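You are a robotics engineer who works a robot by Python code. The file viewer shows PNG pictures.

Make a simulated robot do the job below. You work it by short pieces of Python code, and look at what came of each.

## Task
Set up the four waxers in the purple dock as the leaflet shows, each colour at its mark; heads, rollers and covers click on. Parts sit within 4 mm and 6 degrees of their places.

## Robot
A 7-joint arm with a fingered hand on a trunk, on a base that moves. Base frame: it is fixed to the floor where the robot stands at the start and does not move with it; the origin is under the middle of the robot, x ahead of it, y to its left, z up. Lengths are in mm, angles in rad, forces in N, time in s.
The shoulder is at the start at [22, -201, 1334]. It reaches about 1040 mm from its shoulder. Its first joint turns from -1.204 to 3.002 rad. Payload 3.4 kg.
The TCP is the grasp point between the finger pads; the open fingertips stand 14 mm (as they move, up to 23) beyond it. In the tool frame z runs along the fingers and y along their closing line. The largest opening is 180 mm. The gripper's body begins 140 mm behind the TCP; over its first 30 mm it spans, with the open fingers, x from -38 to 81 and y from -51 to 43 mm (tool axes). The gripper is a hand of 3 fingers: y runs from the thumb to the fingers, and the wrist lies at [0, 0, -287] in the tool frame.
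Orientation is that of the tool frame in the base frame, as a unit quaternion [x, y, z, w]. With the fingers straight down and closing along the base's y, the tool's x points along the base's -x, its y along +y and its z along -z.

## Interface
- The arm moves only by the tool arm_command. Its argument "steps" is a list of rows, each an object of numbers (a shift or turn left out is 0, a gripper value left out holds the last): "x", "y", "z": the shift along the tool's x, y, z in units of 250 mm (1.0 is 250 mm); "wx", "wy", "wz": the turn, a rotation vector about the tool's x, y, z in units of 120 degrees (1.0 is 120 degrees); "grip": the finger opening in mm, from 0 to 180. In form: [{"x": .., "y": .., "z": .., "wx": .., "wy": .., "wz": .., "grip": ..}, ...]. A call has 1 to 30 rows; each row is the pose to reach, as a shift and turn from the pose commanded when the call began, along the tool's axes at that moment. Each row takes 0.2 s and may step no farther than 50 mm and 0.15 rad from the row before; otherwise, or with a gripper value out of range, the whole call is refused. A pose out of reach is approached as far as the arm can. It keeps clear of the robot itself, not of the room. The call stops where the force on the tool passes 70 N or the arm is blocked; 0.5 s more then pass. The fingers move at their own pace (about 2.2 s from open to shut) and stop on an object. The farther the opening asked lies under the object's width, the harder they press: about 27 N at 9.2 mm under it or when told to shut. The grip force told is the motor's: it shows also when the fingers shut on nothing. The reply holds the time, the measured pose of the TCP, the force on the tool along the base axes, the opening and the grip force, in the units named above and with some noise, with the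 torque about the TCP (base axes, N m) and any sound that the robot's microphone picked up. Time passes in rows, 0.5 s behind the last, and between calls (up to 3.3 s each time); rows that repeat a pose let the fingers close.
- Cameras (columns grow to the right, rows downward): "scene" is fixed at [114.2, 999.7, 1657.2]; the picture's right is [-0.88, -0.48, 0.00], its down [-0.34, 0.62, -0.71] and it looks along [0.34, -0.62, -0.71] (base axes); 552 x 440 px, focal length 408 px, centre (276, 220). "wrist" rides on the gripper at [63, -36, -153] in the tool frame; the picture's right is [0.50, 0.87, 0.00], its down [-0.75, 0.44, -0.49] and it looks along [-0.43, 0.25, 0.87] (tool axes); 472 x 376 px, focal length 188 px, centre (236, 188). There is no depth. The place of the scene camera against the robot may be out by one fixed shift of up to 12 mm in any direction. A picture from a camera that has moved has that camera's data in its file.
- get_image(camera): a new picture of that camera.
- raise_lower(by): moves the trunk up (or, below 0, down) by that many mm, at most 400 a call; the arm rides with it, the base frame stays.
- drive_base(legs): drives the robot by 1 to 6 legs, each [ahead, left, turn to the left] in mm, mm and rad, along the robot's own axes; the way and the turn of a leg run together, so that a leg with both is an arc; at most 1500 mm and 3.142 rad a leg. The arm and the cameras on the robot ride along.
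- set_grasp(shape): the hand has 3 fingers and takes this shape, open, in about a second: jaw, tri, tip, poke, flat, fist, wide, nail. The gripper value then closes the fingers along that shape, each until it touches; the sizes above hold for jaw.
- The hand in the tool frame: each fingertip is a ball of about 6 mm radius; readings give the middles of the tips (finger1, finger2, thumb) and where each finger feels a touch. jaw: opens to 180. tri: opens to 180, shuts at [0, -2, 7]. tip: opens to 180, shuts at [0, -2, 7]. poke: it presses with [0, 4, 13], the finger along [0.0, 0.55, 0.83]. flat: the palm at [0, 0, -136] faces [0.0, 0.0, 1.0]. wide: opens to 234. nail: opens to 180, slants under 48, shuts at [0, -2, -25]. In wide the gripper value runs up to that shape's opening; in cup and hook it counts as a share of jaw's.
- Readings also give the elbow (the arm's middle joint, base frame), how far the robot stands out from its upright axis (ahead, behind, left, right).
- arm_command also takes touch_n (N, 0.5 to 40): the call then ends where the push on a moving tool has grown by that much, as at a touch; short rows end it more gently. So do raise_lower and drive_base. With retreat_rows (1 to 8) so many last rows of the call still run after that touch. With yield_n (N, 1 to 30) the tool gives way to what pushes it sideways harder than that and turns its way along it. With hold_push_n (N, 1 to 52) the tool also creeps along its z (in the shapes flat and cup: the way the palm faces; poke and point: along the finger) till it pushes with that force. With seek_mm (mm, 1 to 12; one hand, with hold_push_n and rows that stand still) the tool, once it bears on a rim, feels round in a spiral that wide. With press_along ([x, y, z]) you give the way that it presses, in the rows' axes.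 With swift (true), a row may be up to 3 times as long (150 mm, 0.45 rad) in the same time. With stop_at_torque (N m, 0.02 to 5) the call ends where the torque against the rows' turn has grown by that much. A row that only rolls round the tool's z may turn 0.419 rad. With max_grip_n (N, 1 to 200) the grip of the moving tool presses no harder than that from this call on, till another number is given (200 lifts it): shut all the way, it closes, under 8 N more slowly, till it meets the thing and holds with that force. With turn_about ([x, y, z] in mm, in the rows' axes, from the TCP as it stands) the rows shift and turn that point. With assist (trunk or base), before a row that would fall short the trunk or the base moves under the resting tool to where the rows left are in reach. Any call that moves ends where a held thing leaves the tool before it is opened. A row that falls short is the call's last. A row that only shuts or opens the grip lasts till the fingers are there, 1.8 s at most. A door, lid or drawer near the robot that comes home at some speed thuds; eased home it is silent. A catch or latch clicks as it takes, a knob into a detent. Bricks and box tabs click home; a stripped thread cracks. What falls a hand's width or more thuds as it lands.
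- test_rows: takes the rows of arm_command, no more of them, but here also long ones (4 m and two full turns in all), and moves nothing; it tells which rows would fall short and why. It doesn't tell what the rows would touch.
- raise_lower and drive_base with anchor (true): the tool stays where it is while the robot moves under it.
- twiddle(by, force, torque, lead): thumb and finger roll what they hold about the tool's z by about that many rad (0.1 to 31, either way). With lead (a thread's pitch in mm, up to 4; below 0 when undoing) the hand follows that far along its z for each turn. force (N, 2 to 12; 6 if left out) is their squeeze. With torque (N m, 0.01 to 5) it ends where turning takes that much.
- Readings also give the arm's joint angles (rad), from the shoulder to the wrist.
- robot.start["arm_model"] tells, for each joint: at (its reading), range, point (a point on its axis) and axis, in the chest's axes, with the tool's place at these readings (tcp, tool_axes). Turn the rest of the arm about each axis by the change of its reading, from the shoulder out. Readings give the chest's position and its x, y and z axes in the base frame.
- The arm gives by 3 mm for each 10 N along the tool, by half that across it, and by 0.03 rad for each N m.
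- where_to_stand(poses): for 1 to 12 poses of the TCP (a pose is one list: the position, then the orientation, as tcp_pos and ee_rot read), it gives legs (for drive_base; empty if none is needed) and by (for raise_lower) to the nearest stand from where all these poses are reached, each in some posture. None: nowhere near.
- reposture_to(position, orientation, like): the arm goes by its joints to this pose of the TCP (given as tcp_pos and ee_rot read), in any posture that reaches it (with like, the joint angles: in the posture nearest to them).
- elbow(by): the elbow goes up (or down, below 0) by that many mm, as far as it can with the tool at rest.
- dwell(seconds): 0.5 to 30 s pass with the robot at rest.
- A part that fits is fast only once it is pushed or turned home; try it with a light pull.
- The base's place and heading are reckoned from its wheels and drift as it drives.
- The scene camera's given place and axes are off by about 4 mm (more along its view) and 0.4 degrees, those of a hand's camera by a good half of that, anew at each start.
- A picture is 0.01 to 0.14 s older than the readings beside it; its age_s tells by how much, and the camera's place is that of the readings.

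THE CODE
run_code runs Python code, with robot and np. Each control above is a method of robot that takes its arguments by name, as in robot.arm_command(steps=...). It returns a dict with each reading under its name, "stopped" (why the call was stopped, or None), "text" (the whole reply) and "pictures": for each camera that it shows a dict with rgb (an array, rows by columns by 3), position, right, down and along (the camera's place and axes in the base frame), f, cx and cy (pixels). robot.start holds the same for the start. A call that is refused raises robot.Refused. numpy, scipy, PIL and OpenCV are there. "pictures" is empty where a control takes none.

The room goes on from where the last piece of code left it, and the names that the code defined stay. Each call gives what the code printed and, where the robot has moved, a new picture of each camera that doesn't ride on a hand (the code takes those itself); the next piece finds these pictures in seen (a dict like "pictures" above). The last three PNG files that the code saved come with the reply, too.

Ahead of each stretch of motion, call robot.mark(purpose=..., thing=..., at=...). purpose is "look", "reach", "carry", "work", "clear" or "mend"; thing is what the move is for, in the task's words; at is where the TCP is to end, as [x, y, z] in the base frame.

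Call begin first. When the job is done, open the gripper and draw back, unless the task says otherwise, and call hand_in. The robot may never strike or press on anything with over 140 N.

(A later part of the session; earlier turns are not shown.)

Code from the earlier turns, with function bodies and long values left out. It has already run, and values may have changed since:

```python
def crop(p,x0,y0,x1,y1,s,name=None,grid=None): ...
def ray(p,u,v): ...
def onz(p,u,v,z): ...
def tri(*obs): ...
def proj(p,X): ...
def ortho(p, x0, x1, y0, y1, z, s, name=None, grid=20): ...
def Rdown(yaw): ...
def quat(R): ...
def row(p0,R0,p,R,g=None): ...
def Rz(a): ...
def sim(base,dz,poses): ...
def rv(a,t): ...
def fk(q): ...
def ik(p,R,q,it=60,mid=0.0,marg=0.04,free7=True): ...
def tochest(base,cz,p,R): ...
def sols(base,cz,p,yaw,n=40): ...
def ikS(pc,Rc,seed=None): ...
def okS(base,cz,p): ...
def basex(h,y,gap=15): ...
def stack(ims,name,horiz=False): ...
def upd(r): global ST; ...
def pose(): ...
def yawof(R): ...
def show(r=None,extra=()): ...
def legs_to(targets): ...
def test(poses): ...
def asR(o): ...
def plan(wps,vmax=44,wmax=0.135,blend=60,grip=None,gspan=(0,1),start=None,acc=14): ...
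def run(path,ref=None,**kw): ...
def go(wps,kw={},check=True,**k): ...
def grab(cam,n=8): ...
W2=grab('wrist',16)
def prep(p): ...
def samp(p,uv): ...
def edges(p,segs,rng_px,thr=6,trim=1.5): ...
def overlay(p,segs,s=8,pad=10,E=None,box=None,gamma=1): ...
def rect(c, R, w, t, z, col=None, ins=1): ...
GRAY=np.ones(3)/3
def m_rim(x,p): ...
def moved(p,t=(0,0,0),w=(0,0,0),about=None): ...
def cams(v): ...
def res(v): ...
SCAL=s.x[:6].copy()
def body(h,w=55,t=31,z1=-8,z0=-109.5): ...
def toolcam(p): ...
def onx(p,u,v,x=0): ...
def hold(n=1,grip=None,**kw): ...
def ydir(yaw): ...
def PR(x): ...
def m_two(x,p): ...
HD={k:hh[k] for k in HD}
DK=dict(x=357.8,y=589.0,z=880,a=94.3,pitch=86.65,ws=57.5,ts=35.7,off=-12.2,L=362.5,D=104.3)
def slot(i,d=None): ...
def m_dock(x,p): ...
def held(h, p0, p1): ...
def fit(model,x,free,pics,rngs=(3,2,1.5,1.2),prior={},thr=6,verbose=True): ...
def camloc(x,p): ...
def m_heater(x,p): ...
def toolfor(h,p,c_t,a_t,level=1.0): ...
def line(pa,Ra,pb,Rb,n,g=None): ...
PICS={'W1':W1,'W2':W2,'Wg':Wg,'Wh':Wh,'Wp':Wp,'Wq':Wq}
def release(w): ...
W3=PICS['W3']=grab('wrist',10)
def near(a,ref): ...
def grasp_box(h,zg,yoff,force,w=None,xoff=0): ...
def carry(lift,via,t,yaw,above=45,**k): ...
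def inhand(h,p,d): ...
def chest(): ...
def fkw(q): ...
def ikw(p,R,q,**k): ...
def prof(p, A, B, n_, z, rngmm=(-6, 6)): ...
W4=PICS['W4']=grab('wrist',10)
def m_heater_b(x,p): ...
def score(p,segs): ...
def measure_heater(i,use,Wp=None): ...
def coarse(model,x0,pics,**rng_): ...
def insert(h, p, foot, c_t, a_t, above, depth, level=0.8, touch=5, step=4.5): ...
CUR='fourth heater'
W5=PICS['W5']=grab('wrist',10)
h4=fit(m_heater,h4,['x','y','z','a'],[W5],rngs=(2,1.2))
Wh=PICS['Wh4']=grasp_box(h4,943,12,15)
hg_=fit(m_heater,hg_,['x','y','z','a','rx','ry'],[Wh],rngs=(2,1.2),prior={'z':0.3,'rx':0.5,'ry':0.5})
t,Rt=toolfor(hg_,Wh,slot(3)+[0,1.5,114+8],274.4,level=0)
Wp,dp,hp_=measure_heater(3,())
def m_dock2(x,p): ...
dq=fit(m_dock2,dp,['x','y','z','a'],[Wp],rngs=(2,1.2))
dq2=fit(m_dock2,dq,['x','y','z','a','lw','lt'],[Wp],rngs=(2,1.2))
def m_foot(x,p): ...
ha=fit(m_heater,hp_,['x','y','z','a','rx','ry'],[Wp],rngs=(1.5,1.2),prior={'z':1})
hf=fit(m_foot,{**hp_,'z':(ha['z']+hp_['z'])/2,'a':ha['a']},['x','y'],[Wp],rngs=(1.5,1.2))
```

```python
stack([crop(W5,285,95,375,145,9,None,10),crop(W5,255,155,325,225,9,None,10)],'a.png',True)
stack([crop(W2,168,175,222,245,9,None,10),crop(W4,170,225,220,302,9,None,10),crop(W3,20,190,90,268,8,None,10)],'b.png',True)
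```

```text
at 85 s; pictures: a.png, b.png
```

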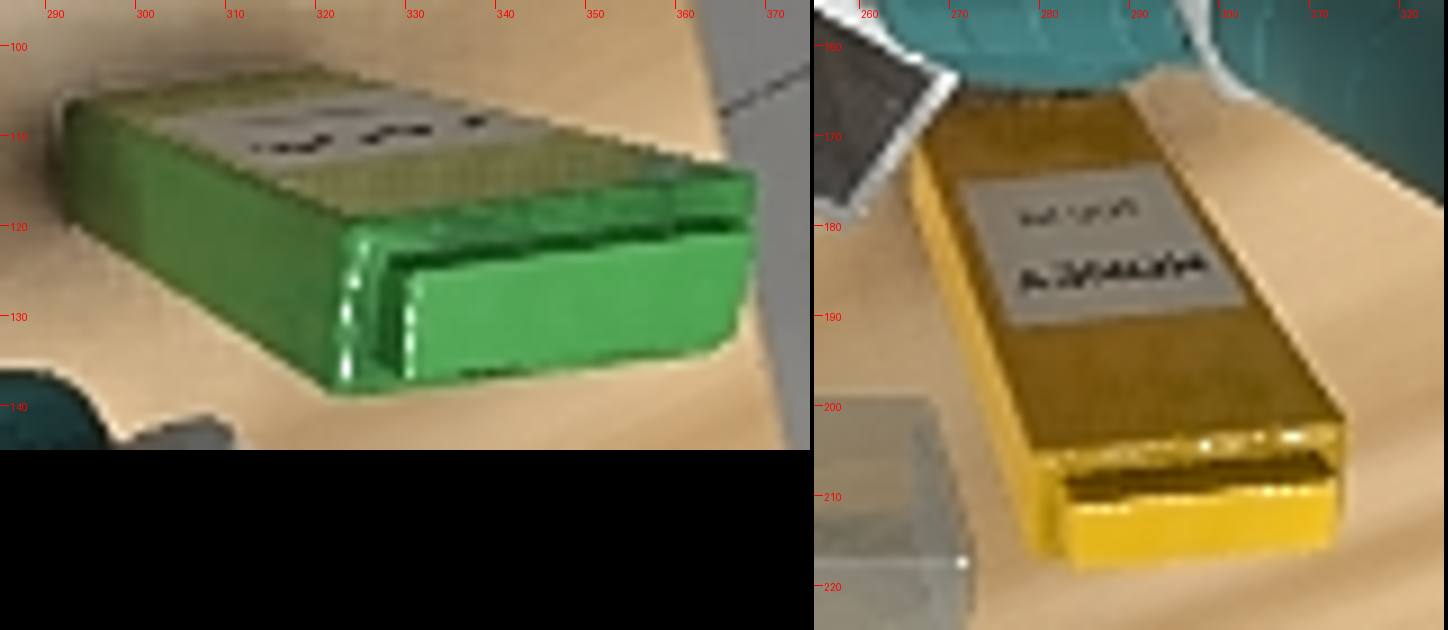

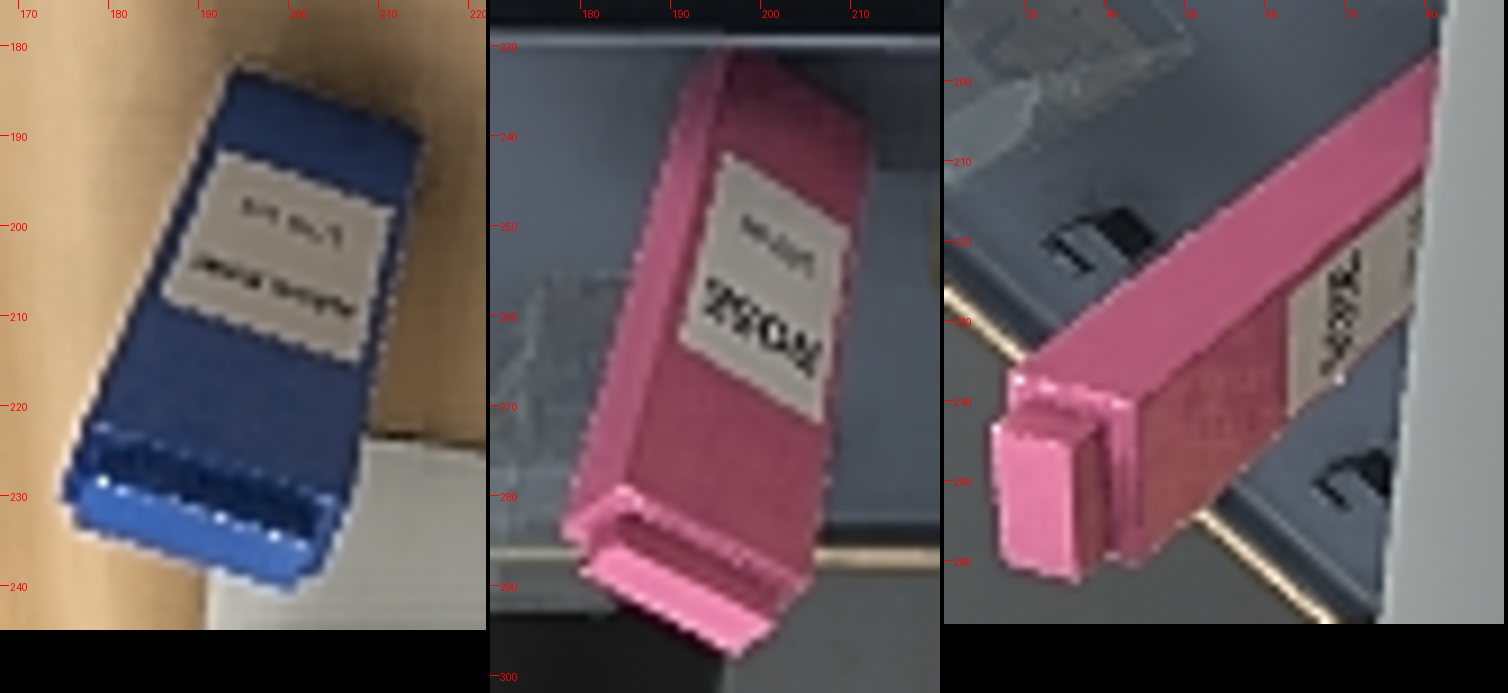

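```python
def box_edges(lo,hi):
    # returns (A,B,n1,n2)
    o=[];E3=np.eye(3)
    for ax in range(3):
        i,j=[k for k in range(3) if k!=ax]
        for si in(0,1):
            for sj in(0,1):
                A=np.zeros(3);A[i]=(lo,hi)[si][i];A[j]=(lo,hi)[sj][j];B=A.copy();A[ax]=lo[ax];B[ax]=hi[ax]
                o.append((A,B,E3[i]*(2*si-1),E3[j]*(2*sj-1)))
    return o
def hidden(P,cam,boxes,skip):
    d=cam-P
    for k,(lo,hi) in enumerate(boxes):
        if k==skip:continue
        with np.errstate(divide='ignore',invalid='ignore'):
            t1=(np.array(lo)+.05-P)/d;t2=(np.array(hi)-.05-P)/d
        a=np.minimum(t1,t2).max();b=np.maximum(t1,t2).min()
        if a<b and b>1e-3 and a<1:return True
    return False
_VC={}
def boxes_model(boxfn,x,p,col=None,crease=True,nsub=3,trim=1.2,sil0=True):
    x0=x.get('_all',x);key=(id(p),boxfn,tuple(round(float(v),5) for k,v in x0.items() if isinstance(v,(int,float,np.floating))))
    if key not in _VC:
        if len(_VC)>200:_VC.clear()
        cl=camloc(x0,p);B0=boxfn(x0);vis=[]
        for k,(lo,hi) in enumerate(B0):
            for e,(A,B,n1,n2) in enumerate(box_edges(lo,hi)):
                v=cl-(A+B)/2;v/=np.linalg.norm(v);f1,f2=n1@v,n2@v
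                if max(f1,f2)<0.03:continue
                sil=min(f1,f2)<0.02
                if not sil and not crease:continue
                L=np.linalg.norm(B-A)
                if L<2*trim+2:continue
                m=nsub if L>15 else 1;ts=np.linspace(trim/L,1-trim/L,m+1)
                for a,b in zip(ts[:-1],ts[1:]):
                    if any(hidden(A+(B-A)*t,cl,B0,k) for t in(a,(a+b)/2,b)):continue
                    # is the background behind a silhouette another box of the part?
                    M=A+(B-A)*(a+b)/2;back=hidden(M+0.8*(n1+n2),M+0.8*(n1+n2)-v*500,B0,k) if sil else False
                    vis.append((k,e,a,b,sil and not back))
        _VC[key]=vis
    c,R=PR(x);Bx=boxfn(x);E=[box_edges(*b) for b in Bx];o=[]
    for k,e,a,b,sil in _VC[key]:
        A,B,n1,n2=E[k][e];s=(c+R@(A+(B-A)*a),c+R@(A+(B-A)*b))
        if sil and col is not None: s=s+((c+R@((A+B)/2-(n1+n2)*1.0),col),)
        o.append(s)
    return o
def cbox(w,t,z0,z1,cx=0): return (np.array([cx-w/2,-t/2,z0]),np.array([cx+w/2,t/2,z1]))
def b_cart(x): return [cbox(x['w'],x['t'],0,x['h']),cbox(x['wn'],x['tn'],x['h'],x['h']+x['hn'])]
def m_cart(x,p):
    o=boxes_model(b_cart,x,p);c,R=PR(x);cl=camloc(x,p);sy=np.sign(cl[1])
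    if abs(cl[1])>0.2*np.linalg.norm(cl):
        y=sy*x['t']/2;Pp=[c+R@np.array([a*x['wl']/2,y,z]) for a,z in((1,x['l1']),(-1,x['l1']),(-1,x['l0']),(1,x['l0']))]
        o+=[(Pp[0],Pp[1]),(Pp[2],Pp[3])]
    return o
CD=dict(w=42,t=19,h=118,wn=34,tn=12,hn=8,wl=34,l0=35,l1=80)
for n,X in [('blue',tri((W2,189,235.3),(W5,21.5,294))),('pink',tri((W4,190.5,291.5),(W3,31.3,252),(W5,212,334.5))),('yel',tri((W5,297.7,213.3),(W4,398,181)))]: print(n,*X)
print(onz(W5,348.5,129,976))
for p,a,b in ((W2,(176,231),(202,238)),(W4,(181.5,287),(199.5,296.5)),(W5,(283,214.5),(312.5,212)),(W5,(330.5,131.5),(367.5,127))):
    d=onz(p,*b,976)-onz(p,*a,976);print(np.degrees(np.arctan2(d[1],d[0]))%180,np.linalg.norm(d))
```

```text
blue [797.83 175.58 976.42] [1. 1.]
pink [541.32 -36.19 975.53] [1.   1.23 2.2 ]
yel [ 763.42 -273.75  969.7 ] [1.77 1.77]
[ 843.06 -344.66  976.  ]
169.45642597723838 36.603325173928326
51.42907259967811 36.85484774314352
71.12874952949849 35.170749275683754
72.1739448753753 34.14648382120021
at 85 s; pictures: none, as the robot has not moved
```

```python
CD.update(h=117,wn=35)
init={'blue':(797.8,175.6,169.5,[W2,W5,W4]),'pink':(541.3,-36.2,51.4,[W4,W3,W2]),'yel':(763.4,-274.5,71,[W5,W4]),'green':(843.5,-345.5,72,[W5])}
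CA={};ims=[]
for n,(x,y,a,ps) in init.items():
    c0=coarse(m_cart,{**CD,'x':x,'y':y,'z':850+(2 if n=='pink' else 0),'a':a},ps[:1],x=(3,1.5),y=(3,1.5),a=(2,2))
    CA[n]=fit(m_cart,c0,['x','y','a','w','t','h','wn','tn','hn','l0','l1'],ps[:1],rngs=(2.5,2,1.5,1.2),prior={'h':2})
    ims.append(overlay(ps[0],m_cart(CA[n],ps[0]),7,6,E=CA[n]['_E'][0]))
stack(ims[:2],'a.png',True);stack(ims[2:],'b.png',True)
```

```text
{'x': 797.76, 'y': 173.66, 'a': 167.21, 'w': 42.59, 't': 11.68, 'h': 119.0, 'wn': 39.88, 'tn': 11.32, 'hn': 8.36, 'l0': 33.23, 'l1': 83.7} n [182] med res 0.11
{'x': 540.34, 'y': -37.15, 'a': 50.66, 'w': 44.17, 't': 17.32, 'h': 118.17, 'wn': 36.51, 'tn': 12.73, 'hn': 5.95, 'l0': 32.54, 'l1': 83.29} n [185] med res 0.11
{'x': 768.47, 'y': -274.05, 'a': 71.9, 'w': 41.36, 't': 18.33, 'h': 121.27, 'wn': 35.75, 'tn': 10.74, 'hn': 7.2, 'l0': 39.53, 'l1': 89.04} n [219] med res 0.09
{'x': 843.05, 'y': -344.65, 'a': 72.35, 'w': 39.07, 't': 19.89, 'h': 117.24, 'wn': 35.53, 'tn': 11.99, 'hn': 10.56, 'l0': 35.0, 'l1': 80.0} n [252] med res 0.21
at 85 s; pictures: a.png, b.png
```

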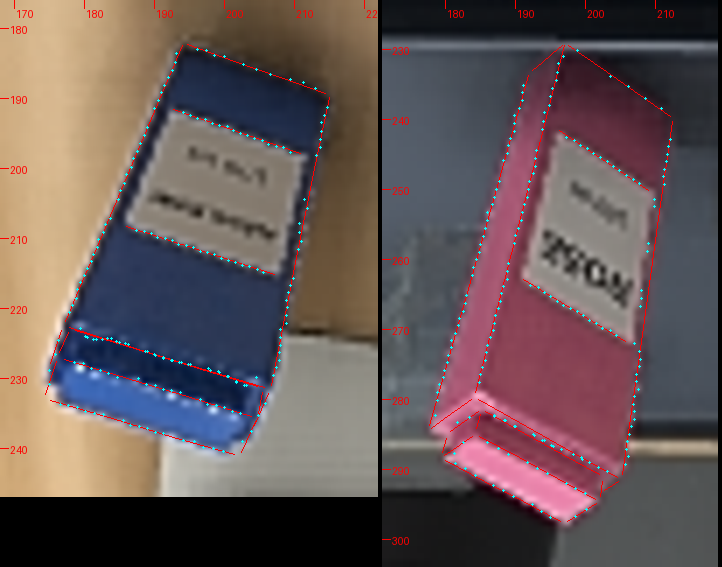

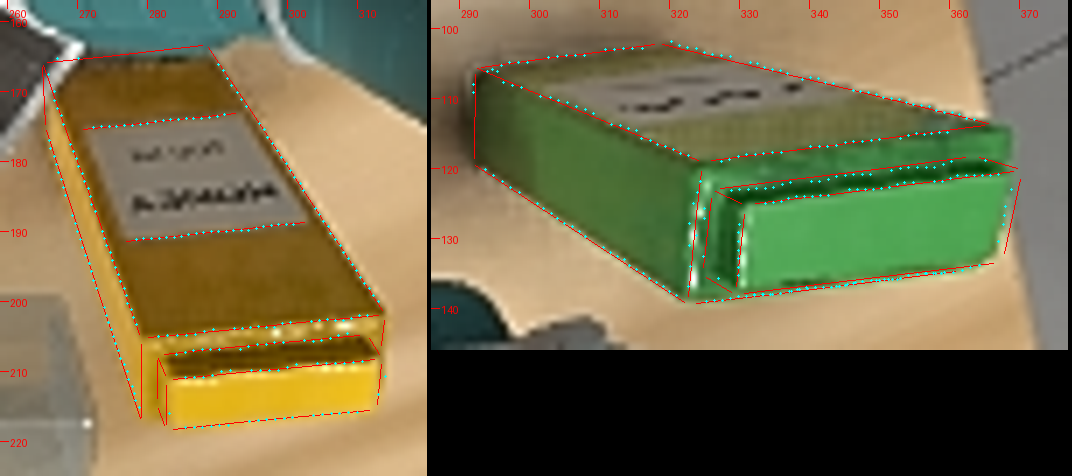

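```python
CD=dict(w=42.5,t=19,h=120,wn=35.5,tn=12,hn=7,wl=34,l0=34,l1=85)
show(release(52))
p0,R0=pose();yaw=168
g=np.array([798.,176,969.])-11*ydir(yaw)
CUR='blue cartridge';robot.mark(purpose='reach',thing=CUR,at=g.tolist())
go([(p0+[0,0,80],R0,45),((560,230,1045),215,140),((745,115,1035),172,60),(g+[0,0,48],yaw)],grip=44,gspan=(.3,1),vmax=47,wmax=.14)
W6=PICS['W6']=grab('wrist',10);crop(W6,0,0,472,376,3,'a.png',20)
cb=coarse(m_cart,{**CD,'x':798,'y':176,'z':850,'a':168},[W6],x=(5,1),y=(5,1),a=(2,2))
cb=fit(m_cart,cb,['x','y','a'],[W6],rngs=(2,1.2))
cb2=fit(m_cart,cb,['x','y','a','w','t','wn','tn','hn','h'],[W6],rngs=(1.5,1.2),prior={'h':2})
overlay(W6,m_cart(cb2,W6),10,E=cb2['_E'][0]).save('b.png')
```

```text
t 86.4 tcp [344.6 726.3 957.4] yaw 275.1 tilt [ 1.08 -0.98] F [0.4, -0.4, 0.2] w 52.2 gf 0.1 stop None
   q [1.431, 0.133, -1.429, 0.463, -1.768, 1.51, -0.129] tips [[29.2, 17.0, 7.0], [-28.8, 17.1, 7.0], [-0.4, -31.8, 6.6]]
    mean force [0.07, 0.68, 0.32]
    joints allow a turn about the tool's z of [3.142, -2.793]
t 91.8 tcp [ 809.4  174.4 1019. ] yaw 168.2 tilt [ 0.14 -0.18] F [-0.9, -0.3, 0.3] w 42.9 gf 0.1 stop None
   q [1.297, 1.593, -1.361, 1.157, -1.546, 1.504, 0.97] tips [[24.1, 14.0, 7.1], [-24.0, 15.1, 7.5], [0.0, -27.9, 7.4]]
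    joints allow a turn about the tool's z of [1.92, -3.84]
{'x': 798.45, 'y': 177.17, 'a': 167.02} n [129] med res 0.28
{'x': 798.54, 'y': 176.64, 'a': 166.64, 'w': 41.37, 't': 17.59, 'wn': 33.55, 'tn': 10.29, 'hn': 10.39, 'h': 118.69} n [139] med res 0.16
at 92 s; pictures: scene, a.png, b.png
```

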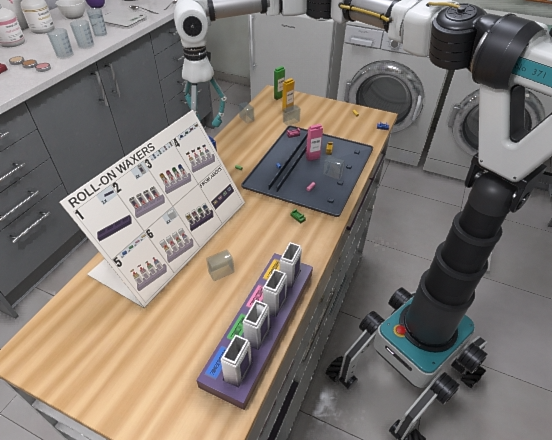

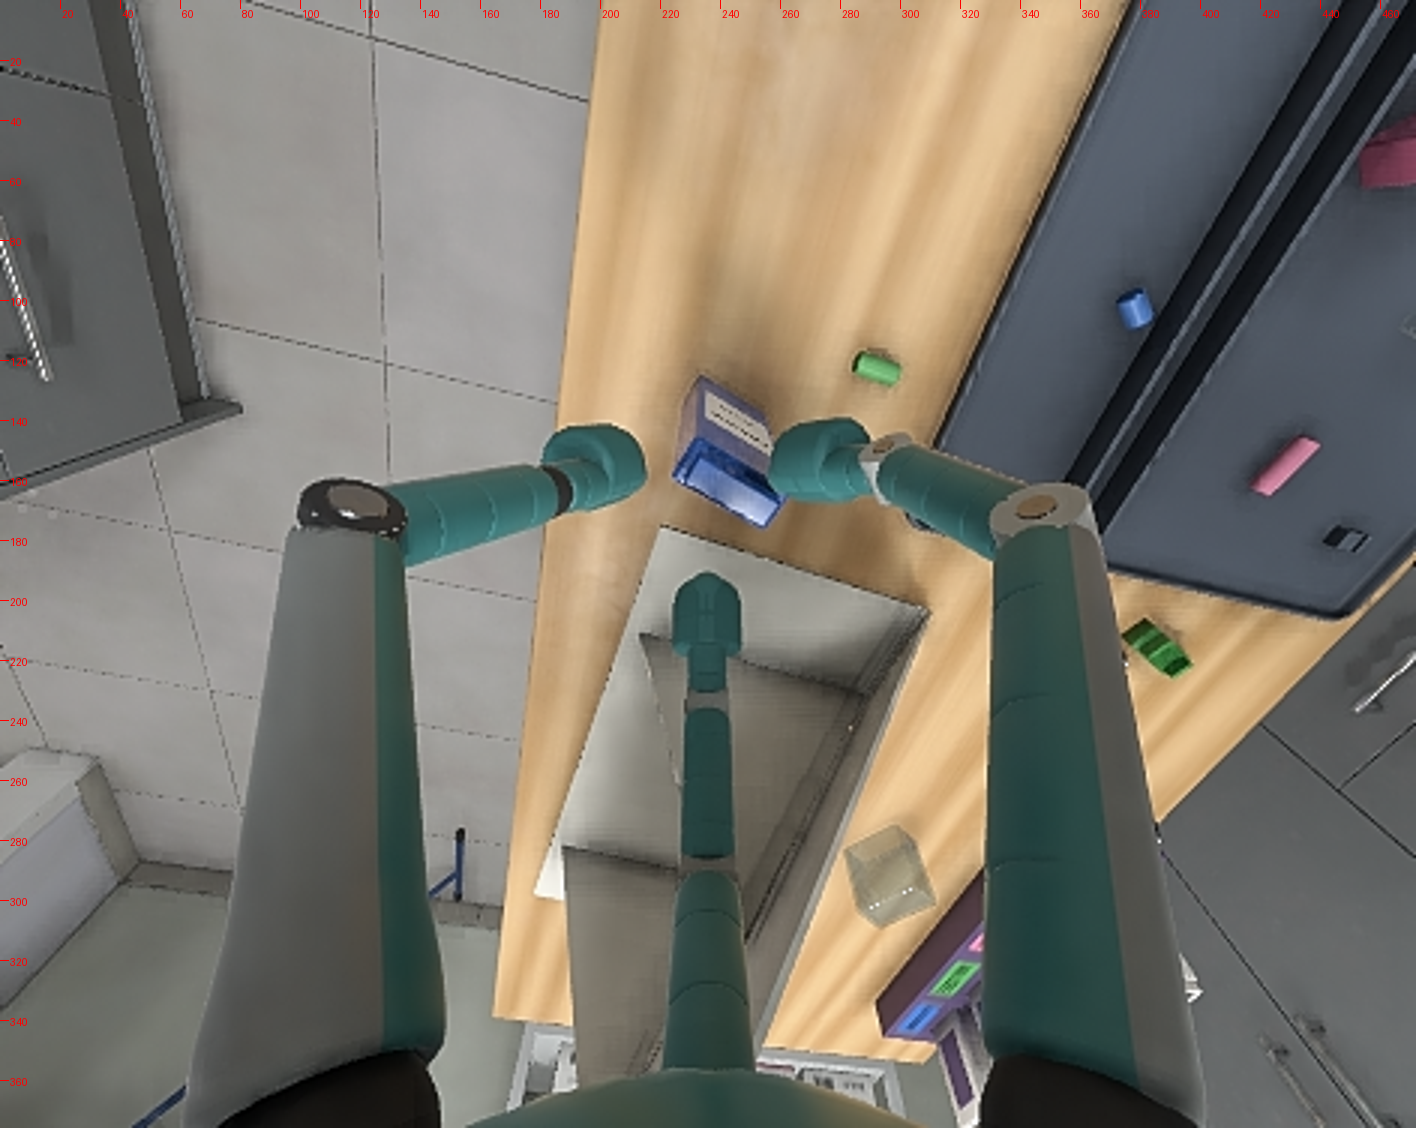

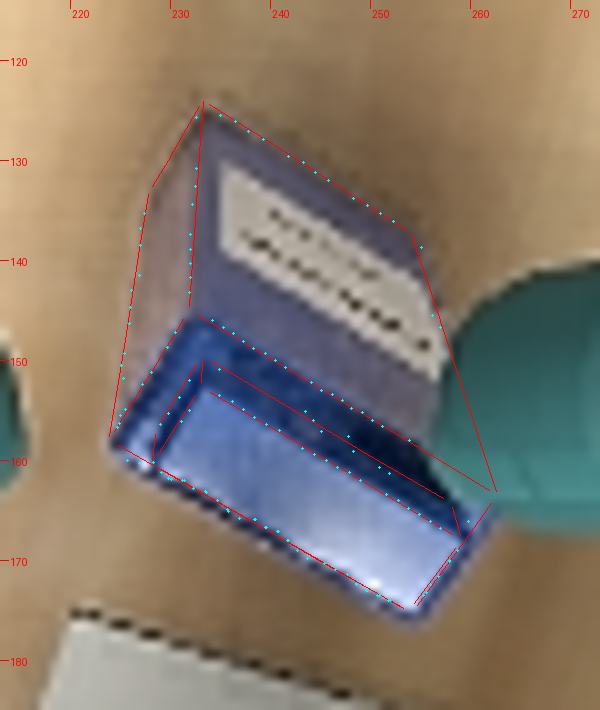

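```python
cb={**cb,'x':798.5,'y':176.8}
Wh=PICS['Whb']=grasp_box(cb,968,12,15)
cg_=coarse(m_cart,{**cb,'rx':0,'ry':0},[Wh],x=(4,1),y=(3,1),a=(2,1))
cg_=fit(m_cart,cg_,['x','y','a','rx','ry'],[Wh],rngs=(2,1.2),prior={'rx':1,'ry':1})
def inh(h,p,top):
    c,R=PR(h);print('foot',p['R'].T@(c-p['tcp']),'top',p['R'].T@(c+R@[0,0,top]-p['tcp']),'world foot',c)
inh(cg_,Wh,120)
overlay(Wh,m_cart(cg_,Wh),12,E=cg_['_E'][0]).save('b.png')
```

```text
t 93.3 tcp [810.6 174.5 966.4] yaw 167.2 tilt [-0.21  0.27] F [0.6, -0.3, 0.3] w 42.9 gf 0.1 stop None
   q [1.208, 1.573, -1.421, 1.121, -1.475, 1.368, 0.965] tips [[24.1, 14.0, 7.1], [-24.0, 15.1, 7.5], [0.0, -27.9, 7.4]]
    joints allow a turn about the tool's z of [1.92, -3.84]
t 94.9 tcp [810.6 174.2 966.3] yaw 167.2 tilt [-0.21  0.27] F [0.4, -0.1, -0.2] w 17.2 gf 15.0 stop None
   q [1.208, 1.573, -1.421, 1.122, -1.473, 1.368, 0.965] tips [[15.0, 8.2, 7.1], [-12.5, 5.4, 7.4], [-0.4, -10.8, 6.5]]
    mean force [0.0, -0.09, 0.08]
    touch [[10.2, 7.6, 6.6], [-9.1, 5.6, 6.3], [-0.2, -7.0, 5.0]]
    joints allow a turn about the tool's z of [1.92, -3.84]
{'x': 798.07, 'y': 176.76, 'a': 168.34, 'rx': -1.18, 'ry': 0.96} n [161] med res 0.23
foot [  0.72  12.24 116.36] top [ 2.77 14.77 -3.6 ] world foot [798.07 176.76 850.  ]
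at 95 s; pictures: scene, b.png
```

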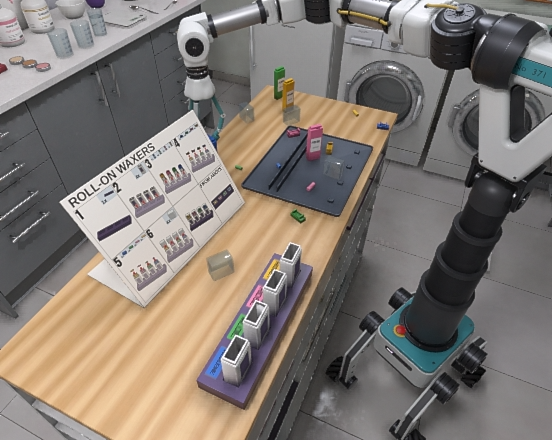

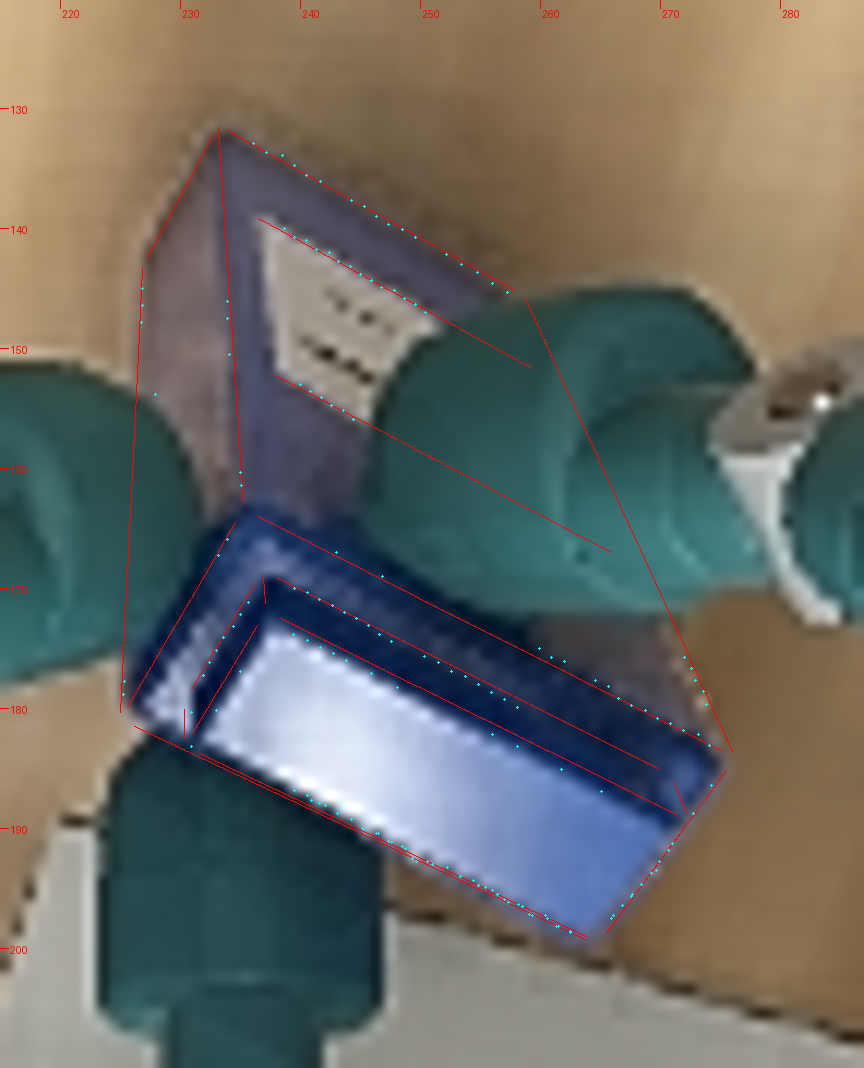

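```python
DK.update(x=357.1,y=583.0,z=882.6,a=94.45)
ZH=94.5  # heater top over dock top
p0,R0=pose()
t,Rt=toolfor(cg_,Wh,slot(3)+[0,0,ZH+10],274.45,level=0);print(t,yawof(Rt))
yaw=near(yawof(Rt),275)
robot.mark(purpose='carry',thing=CUR,at=[t[0],t[1],1000])
t=slot(3)+[0,0,ZH+10]-Rdown(274.5)@[1.5,13,116.4]
go([(p0+[-3,-3,40],R0,22),((650,110,1060),195,90),((470,380,1125),245,120),(t+[0,0,28],274.5,28),(t,274.5)],vmax=46,wmax=.14)
Wp=PICS['Wpb']=grab('wrist',12);crop(Wp,0,0,472,376,3,'a.png',20);crop(Wp,205,105,300,210,10,'b.png',10)
```

```text
[ 348.03  699.83 1103.4 ] 93.28888715825317
t 100.1 tcp [ 345.8  728.5 1102.3] yaw 274.2 tilt [0.11 0.12] F [-0.3, 0.4, -0.8] w 16.4 gf 15.3 stop None
   q [1.604, 0.159, -1.33, 0.511, -1.777, 1.709, -0.098] tips [[15.3, 9.3, 7.1], [-12.5, 6.6, 6.4], [0.8, -10.0, 6.0]]
    touch [[11.0, 8.7, 6.9], [-9.0, 6.8, 7.4], [0.3, -5.6, 5.3]]
    joints allow a turn about the tool's z of [3.142, -2.793]
at 100 s; pictures: scene, a.png, b.png
```

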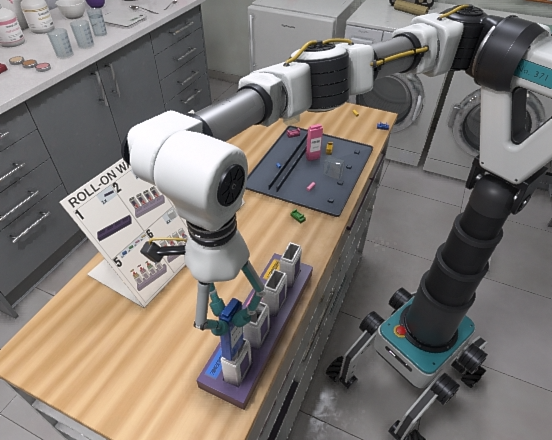

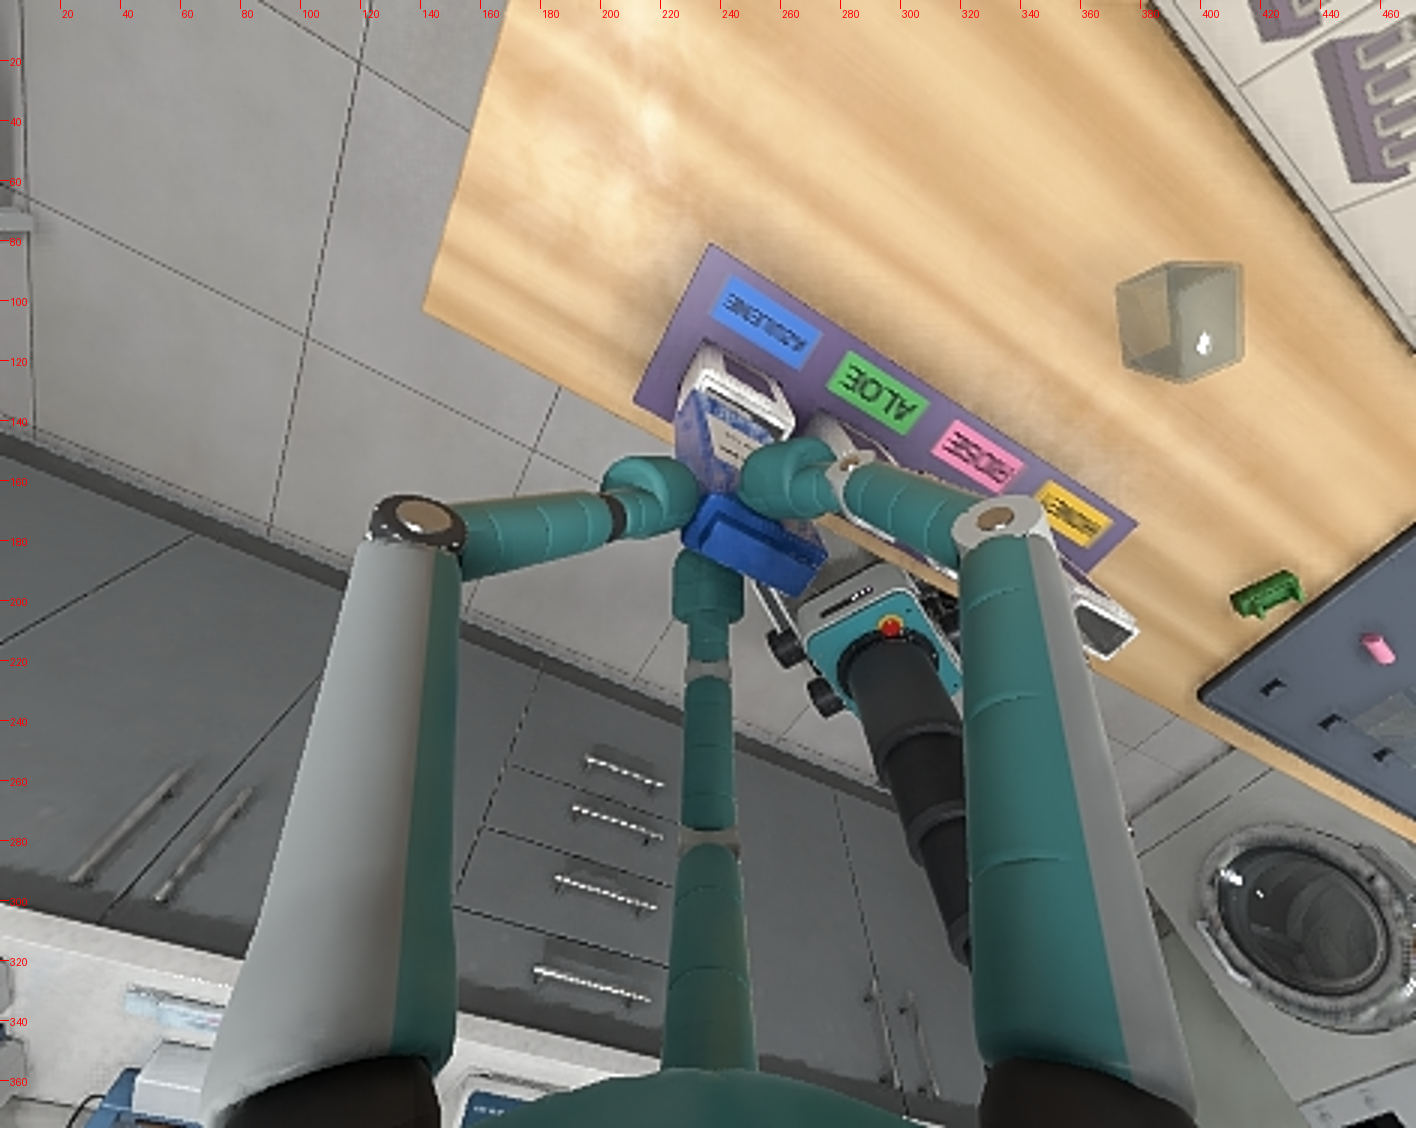

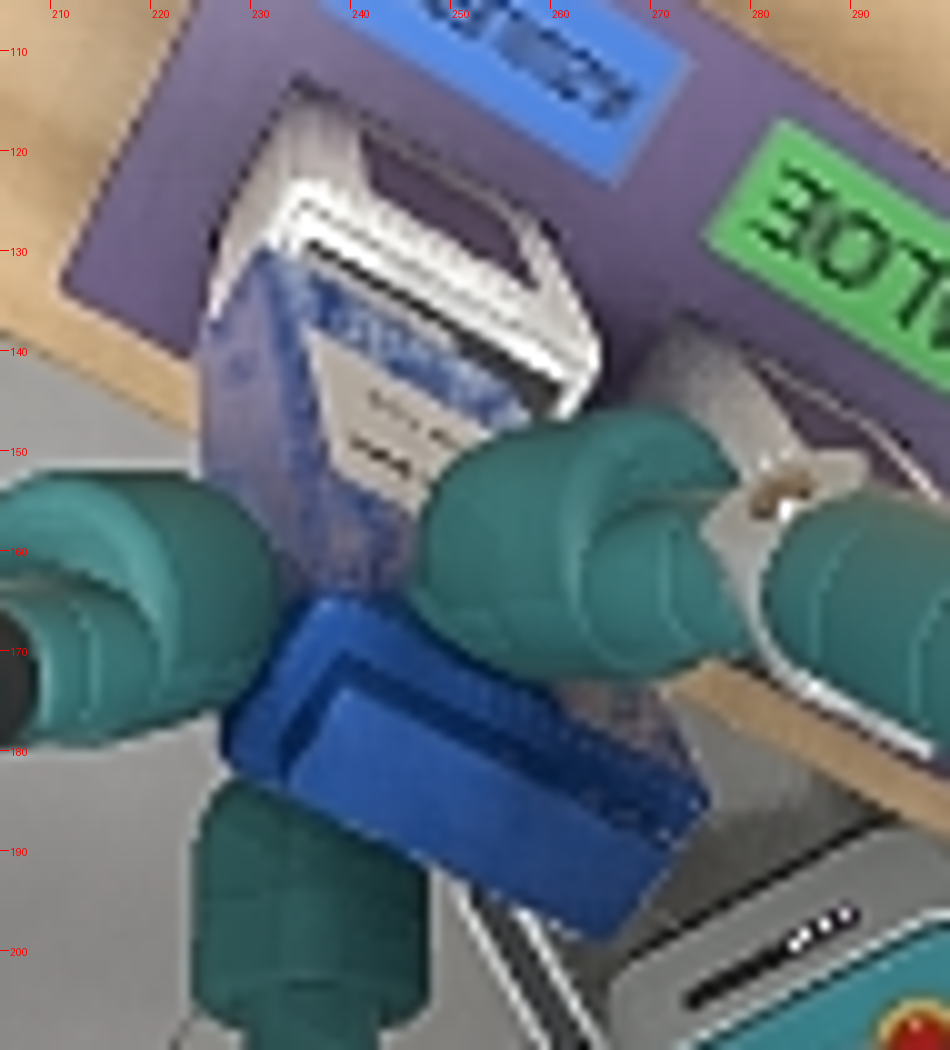

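```python
def label_segs(x,p):
    c,R=PR(x);cl=camloc(x,p);sy=np.sign(cl[1]);y=sy*x['t']/2
    Pp=[c+R@np.array([a*x['wl']/2,y,z]) for a,z in((1,x['l1']),(-1,x['l1']),(-1,x['l0']),(1,x['l0']))]
    return [(Pp[i],Pp[(i+1)%4],(np.mean(Pp,0),x.get('lc',GRAY))) for i in range(4)]
def m_cart2(x,p): return boxes_model(b_cart,x,p)+label_segs(x,p)
# calibrate on standing cartridges
def m_multi(x,p):
    o=[]
    for n in p['who']:
        y=dict(x);y.update(x=x[n+'x'],y=x[n+'y'],a=x[n+'a'],z=x[n+'z'])
        if '_all' in x:
            z=dict(x['_all']);z.update(x=z[n+'x'],y=z[n+'y'],a=z[n+'a'],z=z[n+'z']);y['_all']=z
        y['lc']={'b':GRAY,'y':np.array([0,0,1.]),'p':np.array([0,1.,0]),'g':np.array([0,0,1.])}[n[0]]
        o+=m_cart2(y,p)
    return o
X={**CD,'t':18.5}
for n,v in dict(b1=(798,177,167,850),b2=(798.3,176.8,167,850),b3=(798,176,167,850),y1=(765,-275,71.5,850),g1=(844,-345,72.3,850),p1=(541,-36.5,50.7,852)).items():
    X.update({n+'x':v[0],n+'y':v[1],n+'a':v[2],n+'z':v[3]})
W2['who']=['b1'];W6['who']=['b2'];W4['who']=['b3','p1'];W5['who']=['y1','g1']
ps=[W2,W6,W4,W5]
for p in ps:
    for n in p['who']:
        y=coarse(m_cart2,{**X,'x':X[n+'x'],'y':X[n+'y'],'a':X[n+'a'],'z':X[n+'z']},[p],x=(3,1),y=(3,1));X[n+'x'],X[n+'y']=y['x'],y['y']
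fr=[n+k for p in ps for n in p['who'] for k in 'xya']+['w','t','h','wn','tn','hn','wl','l0','l1']
X=fit(m_multi,X,fr,ps,rngs=(2,1.5,1.2))
stack([overlay(p,[s for s in m_multi(X,p)][:60],6,6,E=e,box=b) for p,e,b in zip(ps,X['_E'],[(168,175,222,245),(215,115,270,185),(0,70,75,130),(255,95,375,225)])],'a.png',True)
Sq=grab('scene',8);crop(Sq,205,290,265,395,10,'b.png',10)
```

```text
{'b1x': 798.61, 'b1y': 177.47, 'b1a': 166.85, 'b2x': 797.65, 'b2y': 178.24, 'b2a': 167.17, 'b3x': 795.94, 'b3y': 178.22, 'b3a': 167.98, 'p1x': 539.7, 'p1y': -36.95, 'p1a': 52.98, 'y1x': 764.11, 'y1y': -274.39, 'y1a': 71.82, 'g1x': 842.17, 'g1y': -346.24, 'g1a': 71.32, 'w': 42.74, 't': 19.42, 'h': 116.08, 'wn': 35.25, 'tn': 11.01, 'hn': 7.54, 'wl': 35.81, 'l0': 32.96, 'l1': 83.4} n [177, 182, 511, 542] med res 0.18
at 100 s; pictures: a.png, b.png
```

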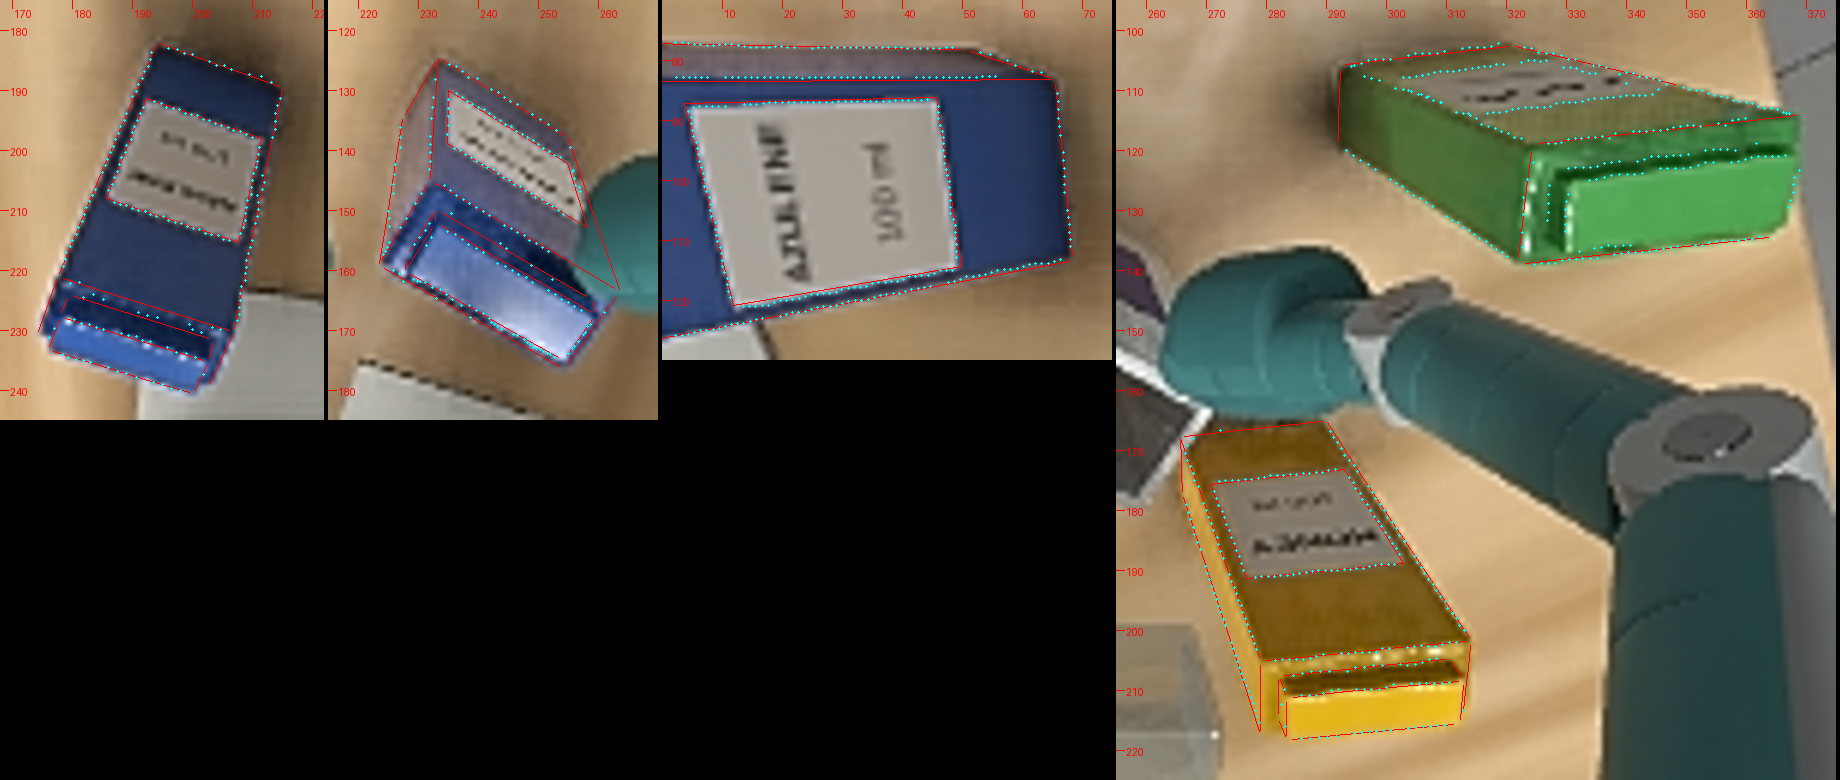

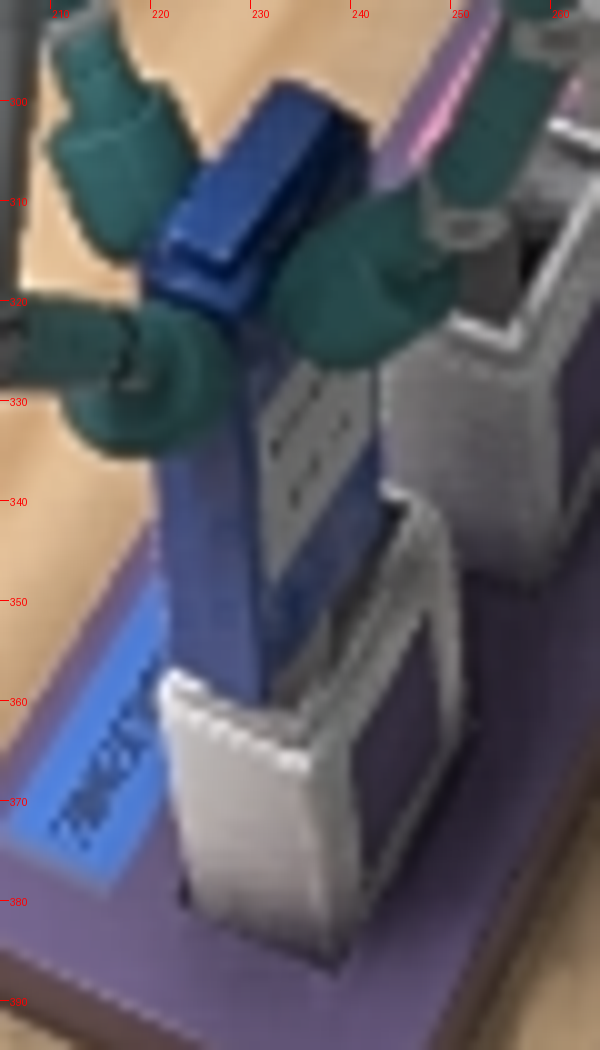

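```python
CD={k:X[k] for k in CD}
def m_heater_top(x,p):
    o=m_heater(x,p);use=x.get('use',range(12));return [s if i in use else None for i,s in enumerate(o)]
def meas_cart(i,Wp,Wh,cg_,lc):
    dp=fit(m_dock2,{**DK,'use':()},['x','y','z','a'],[Wp],rngs=(4,3,2,1.2));s=slot(i,dp)
    ht=fit(m_heater_top,{**HD,'x':s[0],'y':s[1],'z':s[2]+ZH,'a':dp['a'],'use':(1,2,5,6,8,9,10,11)},['x','y','z','a'],[Wp],rngs=(1.5,1.2),prior={'x':1,'y':1,'z':.3,'a':1})
    c0=held({**cg_,**CD,'lc':lc},Wh,Wp)
    c0=coarse(m_cart2,c0,[Wp],x=(3,1),y=(4,1),rx=(1,1),ry=(2,1))
    c1=fit(m_cart2,c0,['x','y','a','rx','ry'],[Wp],rngs=(1.5,1.2));inh(c1,Wp,116)
    print('slot',s,'heater',[round(ht[k],2) for k in 'xyza'])
    c,R=PR(c1)
    stack([overlay(Wp,m_heater_top(ht,Wp),14,E=ht['_E'][0],box=(218,108,282,170)),overlay(Wp,m_cart2(c1,Wp),10,E=c1['_E'][0],box=(218,118,282,205))],'a.png',True)
    return dp,ht,c1
dp,ht,c1=meas_cart(3,Wp,Wh,cg_,GRAY)
Sq2=moved(Sq,SCAL[:3],SCAL[3:]);dS=fit(m_dock2,{**DK,'use':()},['x','y','z','a'],[Sq2],rngs=(3,2,1.2))
sh=np.array([dp[k]-dS[k] for k in 'xyz']);Sq2=moved(Sq2,sh);Sq2.pop('g',None)
overlay(Sq2,m_cart2(c1,Sq2)+m_heater(ht,Sq2),12,box=(210,290,260,390)).save('b.png')
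```

```text
{'x': 357.7, 'y': 583.75, 'z': 881.45, 'a': 94.46} n [538] med res 0.10
{'x': 347.71, 'y': 713.0, 'z': 975.96, 'a': 94.46} n [88] med res 0.10
{'x': 346.21, 'y': 720.24, 'a': 273.03, 'rx': 0.09, 'ry': 4.41} n [190] med res 0.17
foot [ -0.45   8.49 116.36] top [-0.58 17.18  0.69] world foot [346.21 720.24 985.92]
slot [347.6  713.33 881.45] heater [np.float64(347.71), np.float64(713.0), np.float64(975.96), np.float64(94.46)]
{'x': 358.71, 'y': 588.11, 'z': 880.11, 'a': 94.31} n [209] med res 0.23
at 100 s; pictures: a.png, b.png
```

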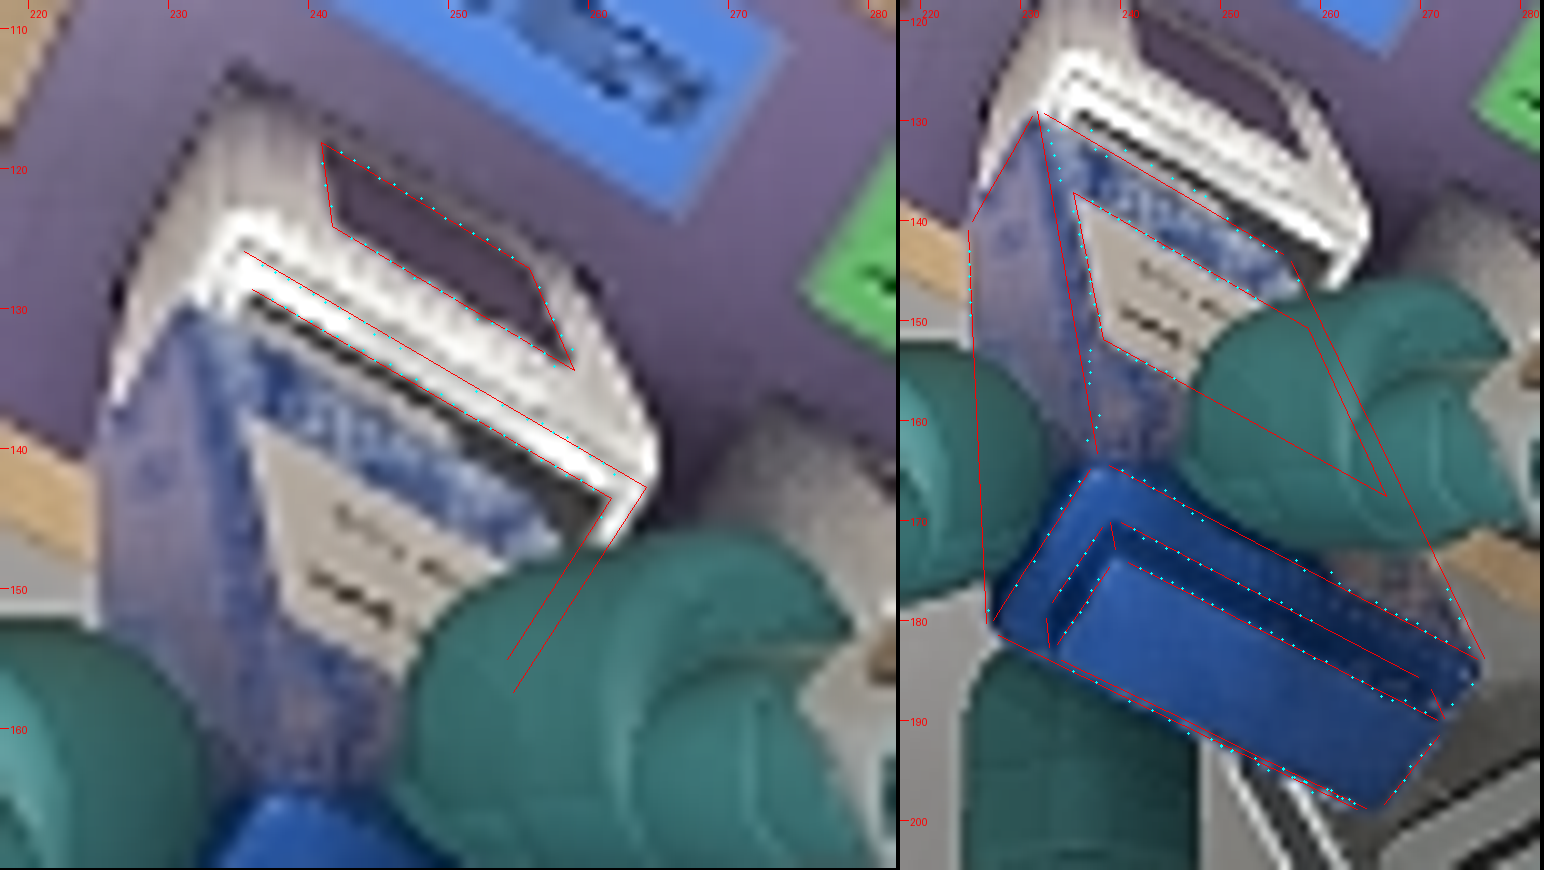

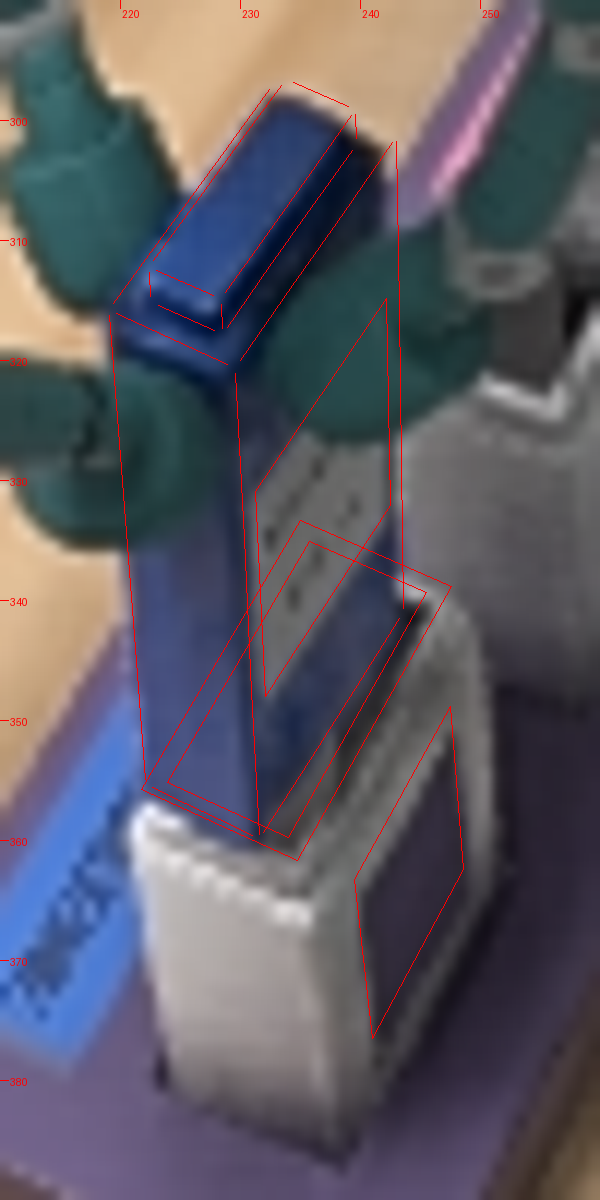

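```python
r=insert(c1,Wp,[0,0,0],[ht['x'],ht['y'],ht['z']],ht['a'],5,106,level=0.95,touch=5,step=5)
Wq=grab('wrist',8);Sq=grab('scene',6);stack([crop(Wq,205,105,300,210,8,None,10),crop(Sq,205,300,265,395,9,None,10)],'a.png',True)
```

```text
shift [ 0.81  1.21 -5.88] aim xy [346.61 729.71] rim at z 1091.4237813800173
t 106.0 tcp [345.2 730.8 988.6] yaw 275.5 tilt [ 0.09 -4.35] F [-0.3, 0.4, 0.4] w 15.8 gf 15.2 stop stopped in row 25: the force on the tool changed by as much as was asked; the commanded pose now lies on the row's line, as far along as the tool got
   q [1.494, -0.019, -1.368, 0.141, -1.808, 1.585, -0.309] tips [[15.3, 9.3, 7.1], [-12.5, 6.6, 6.4], [0.8, -10.0, 6.0]]
    touch [[10.2, 9.8, 7.0], [-8.9, 7.0, 6.7], [-0.1, -6.5, 5.4]]
    joints allow a turn about the tool's z of [3.316, -2.618]
    stopped in row 25 the force on the tool changed by as much as was asked; the commanded pose now lies on the row's line, as far along as the tool got
at 106 s; pictures: scene, a.png
```

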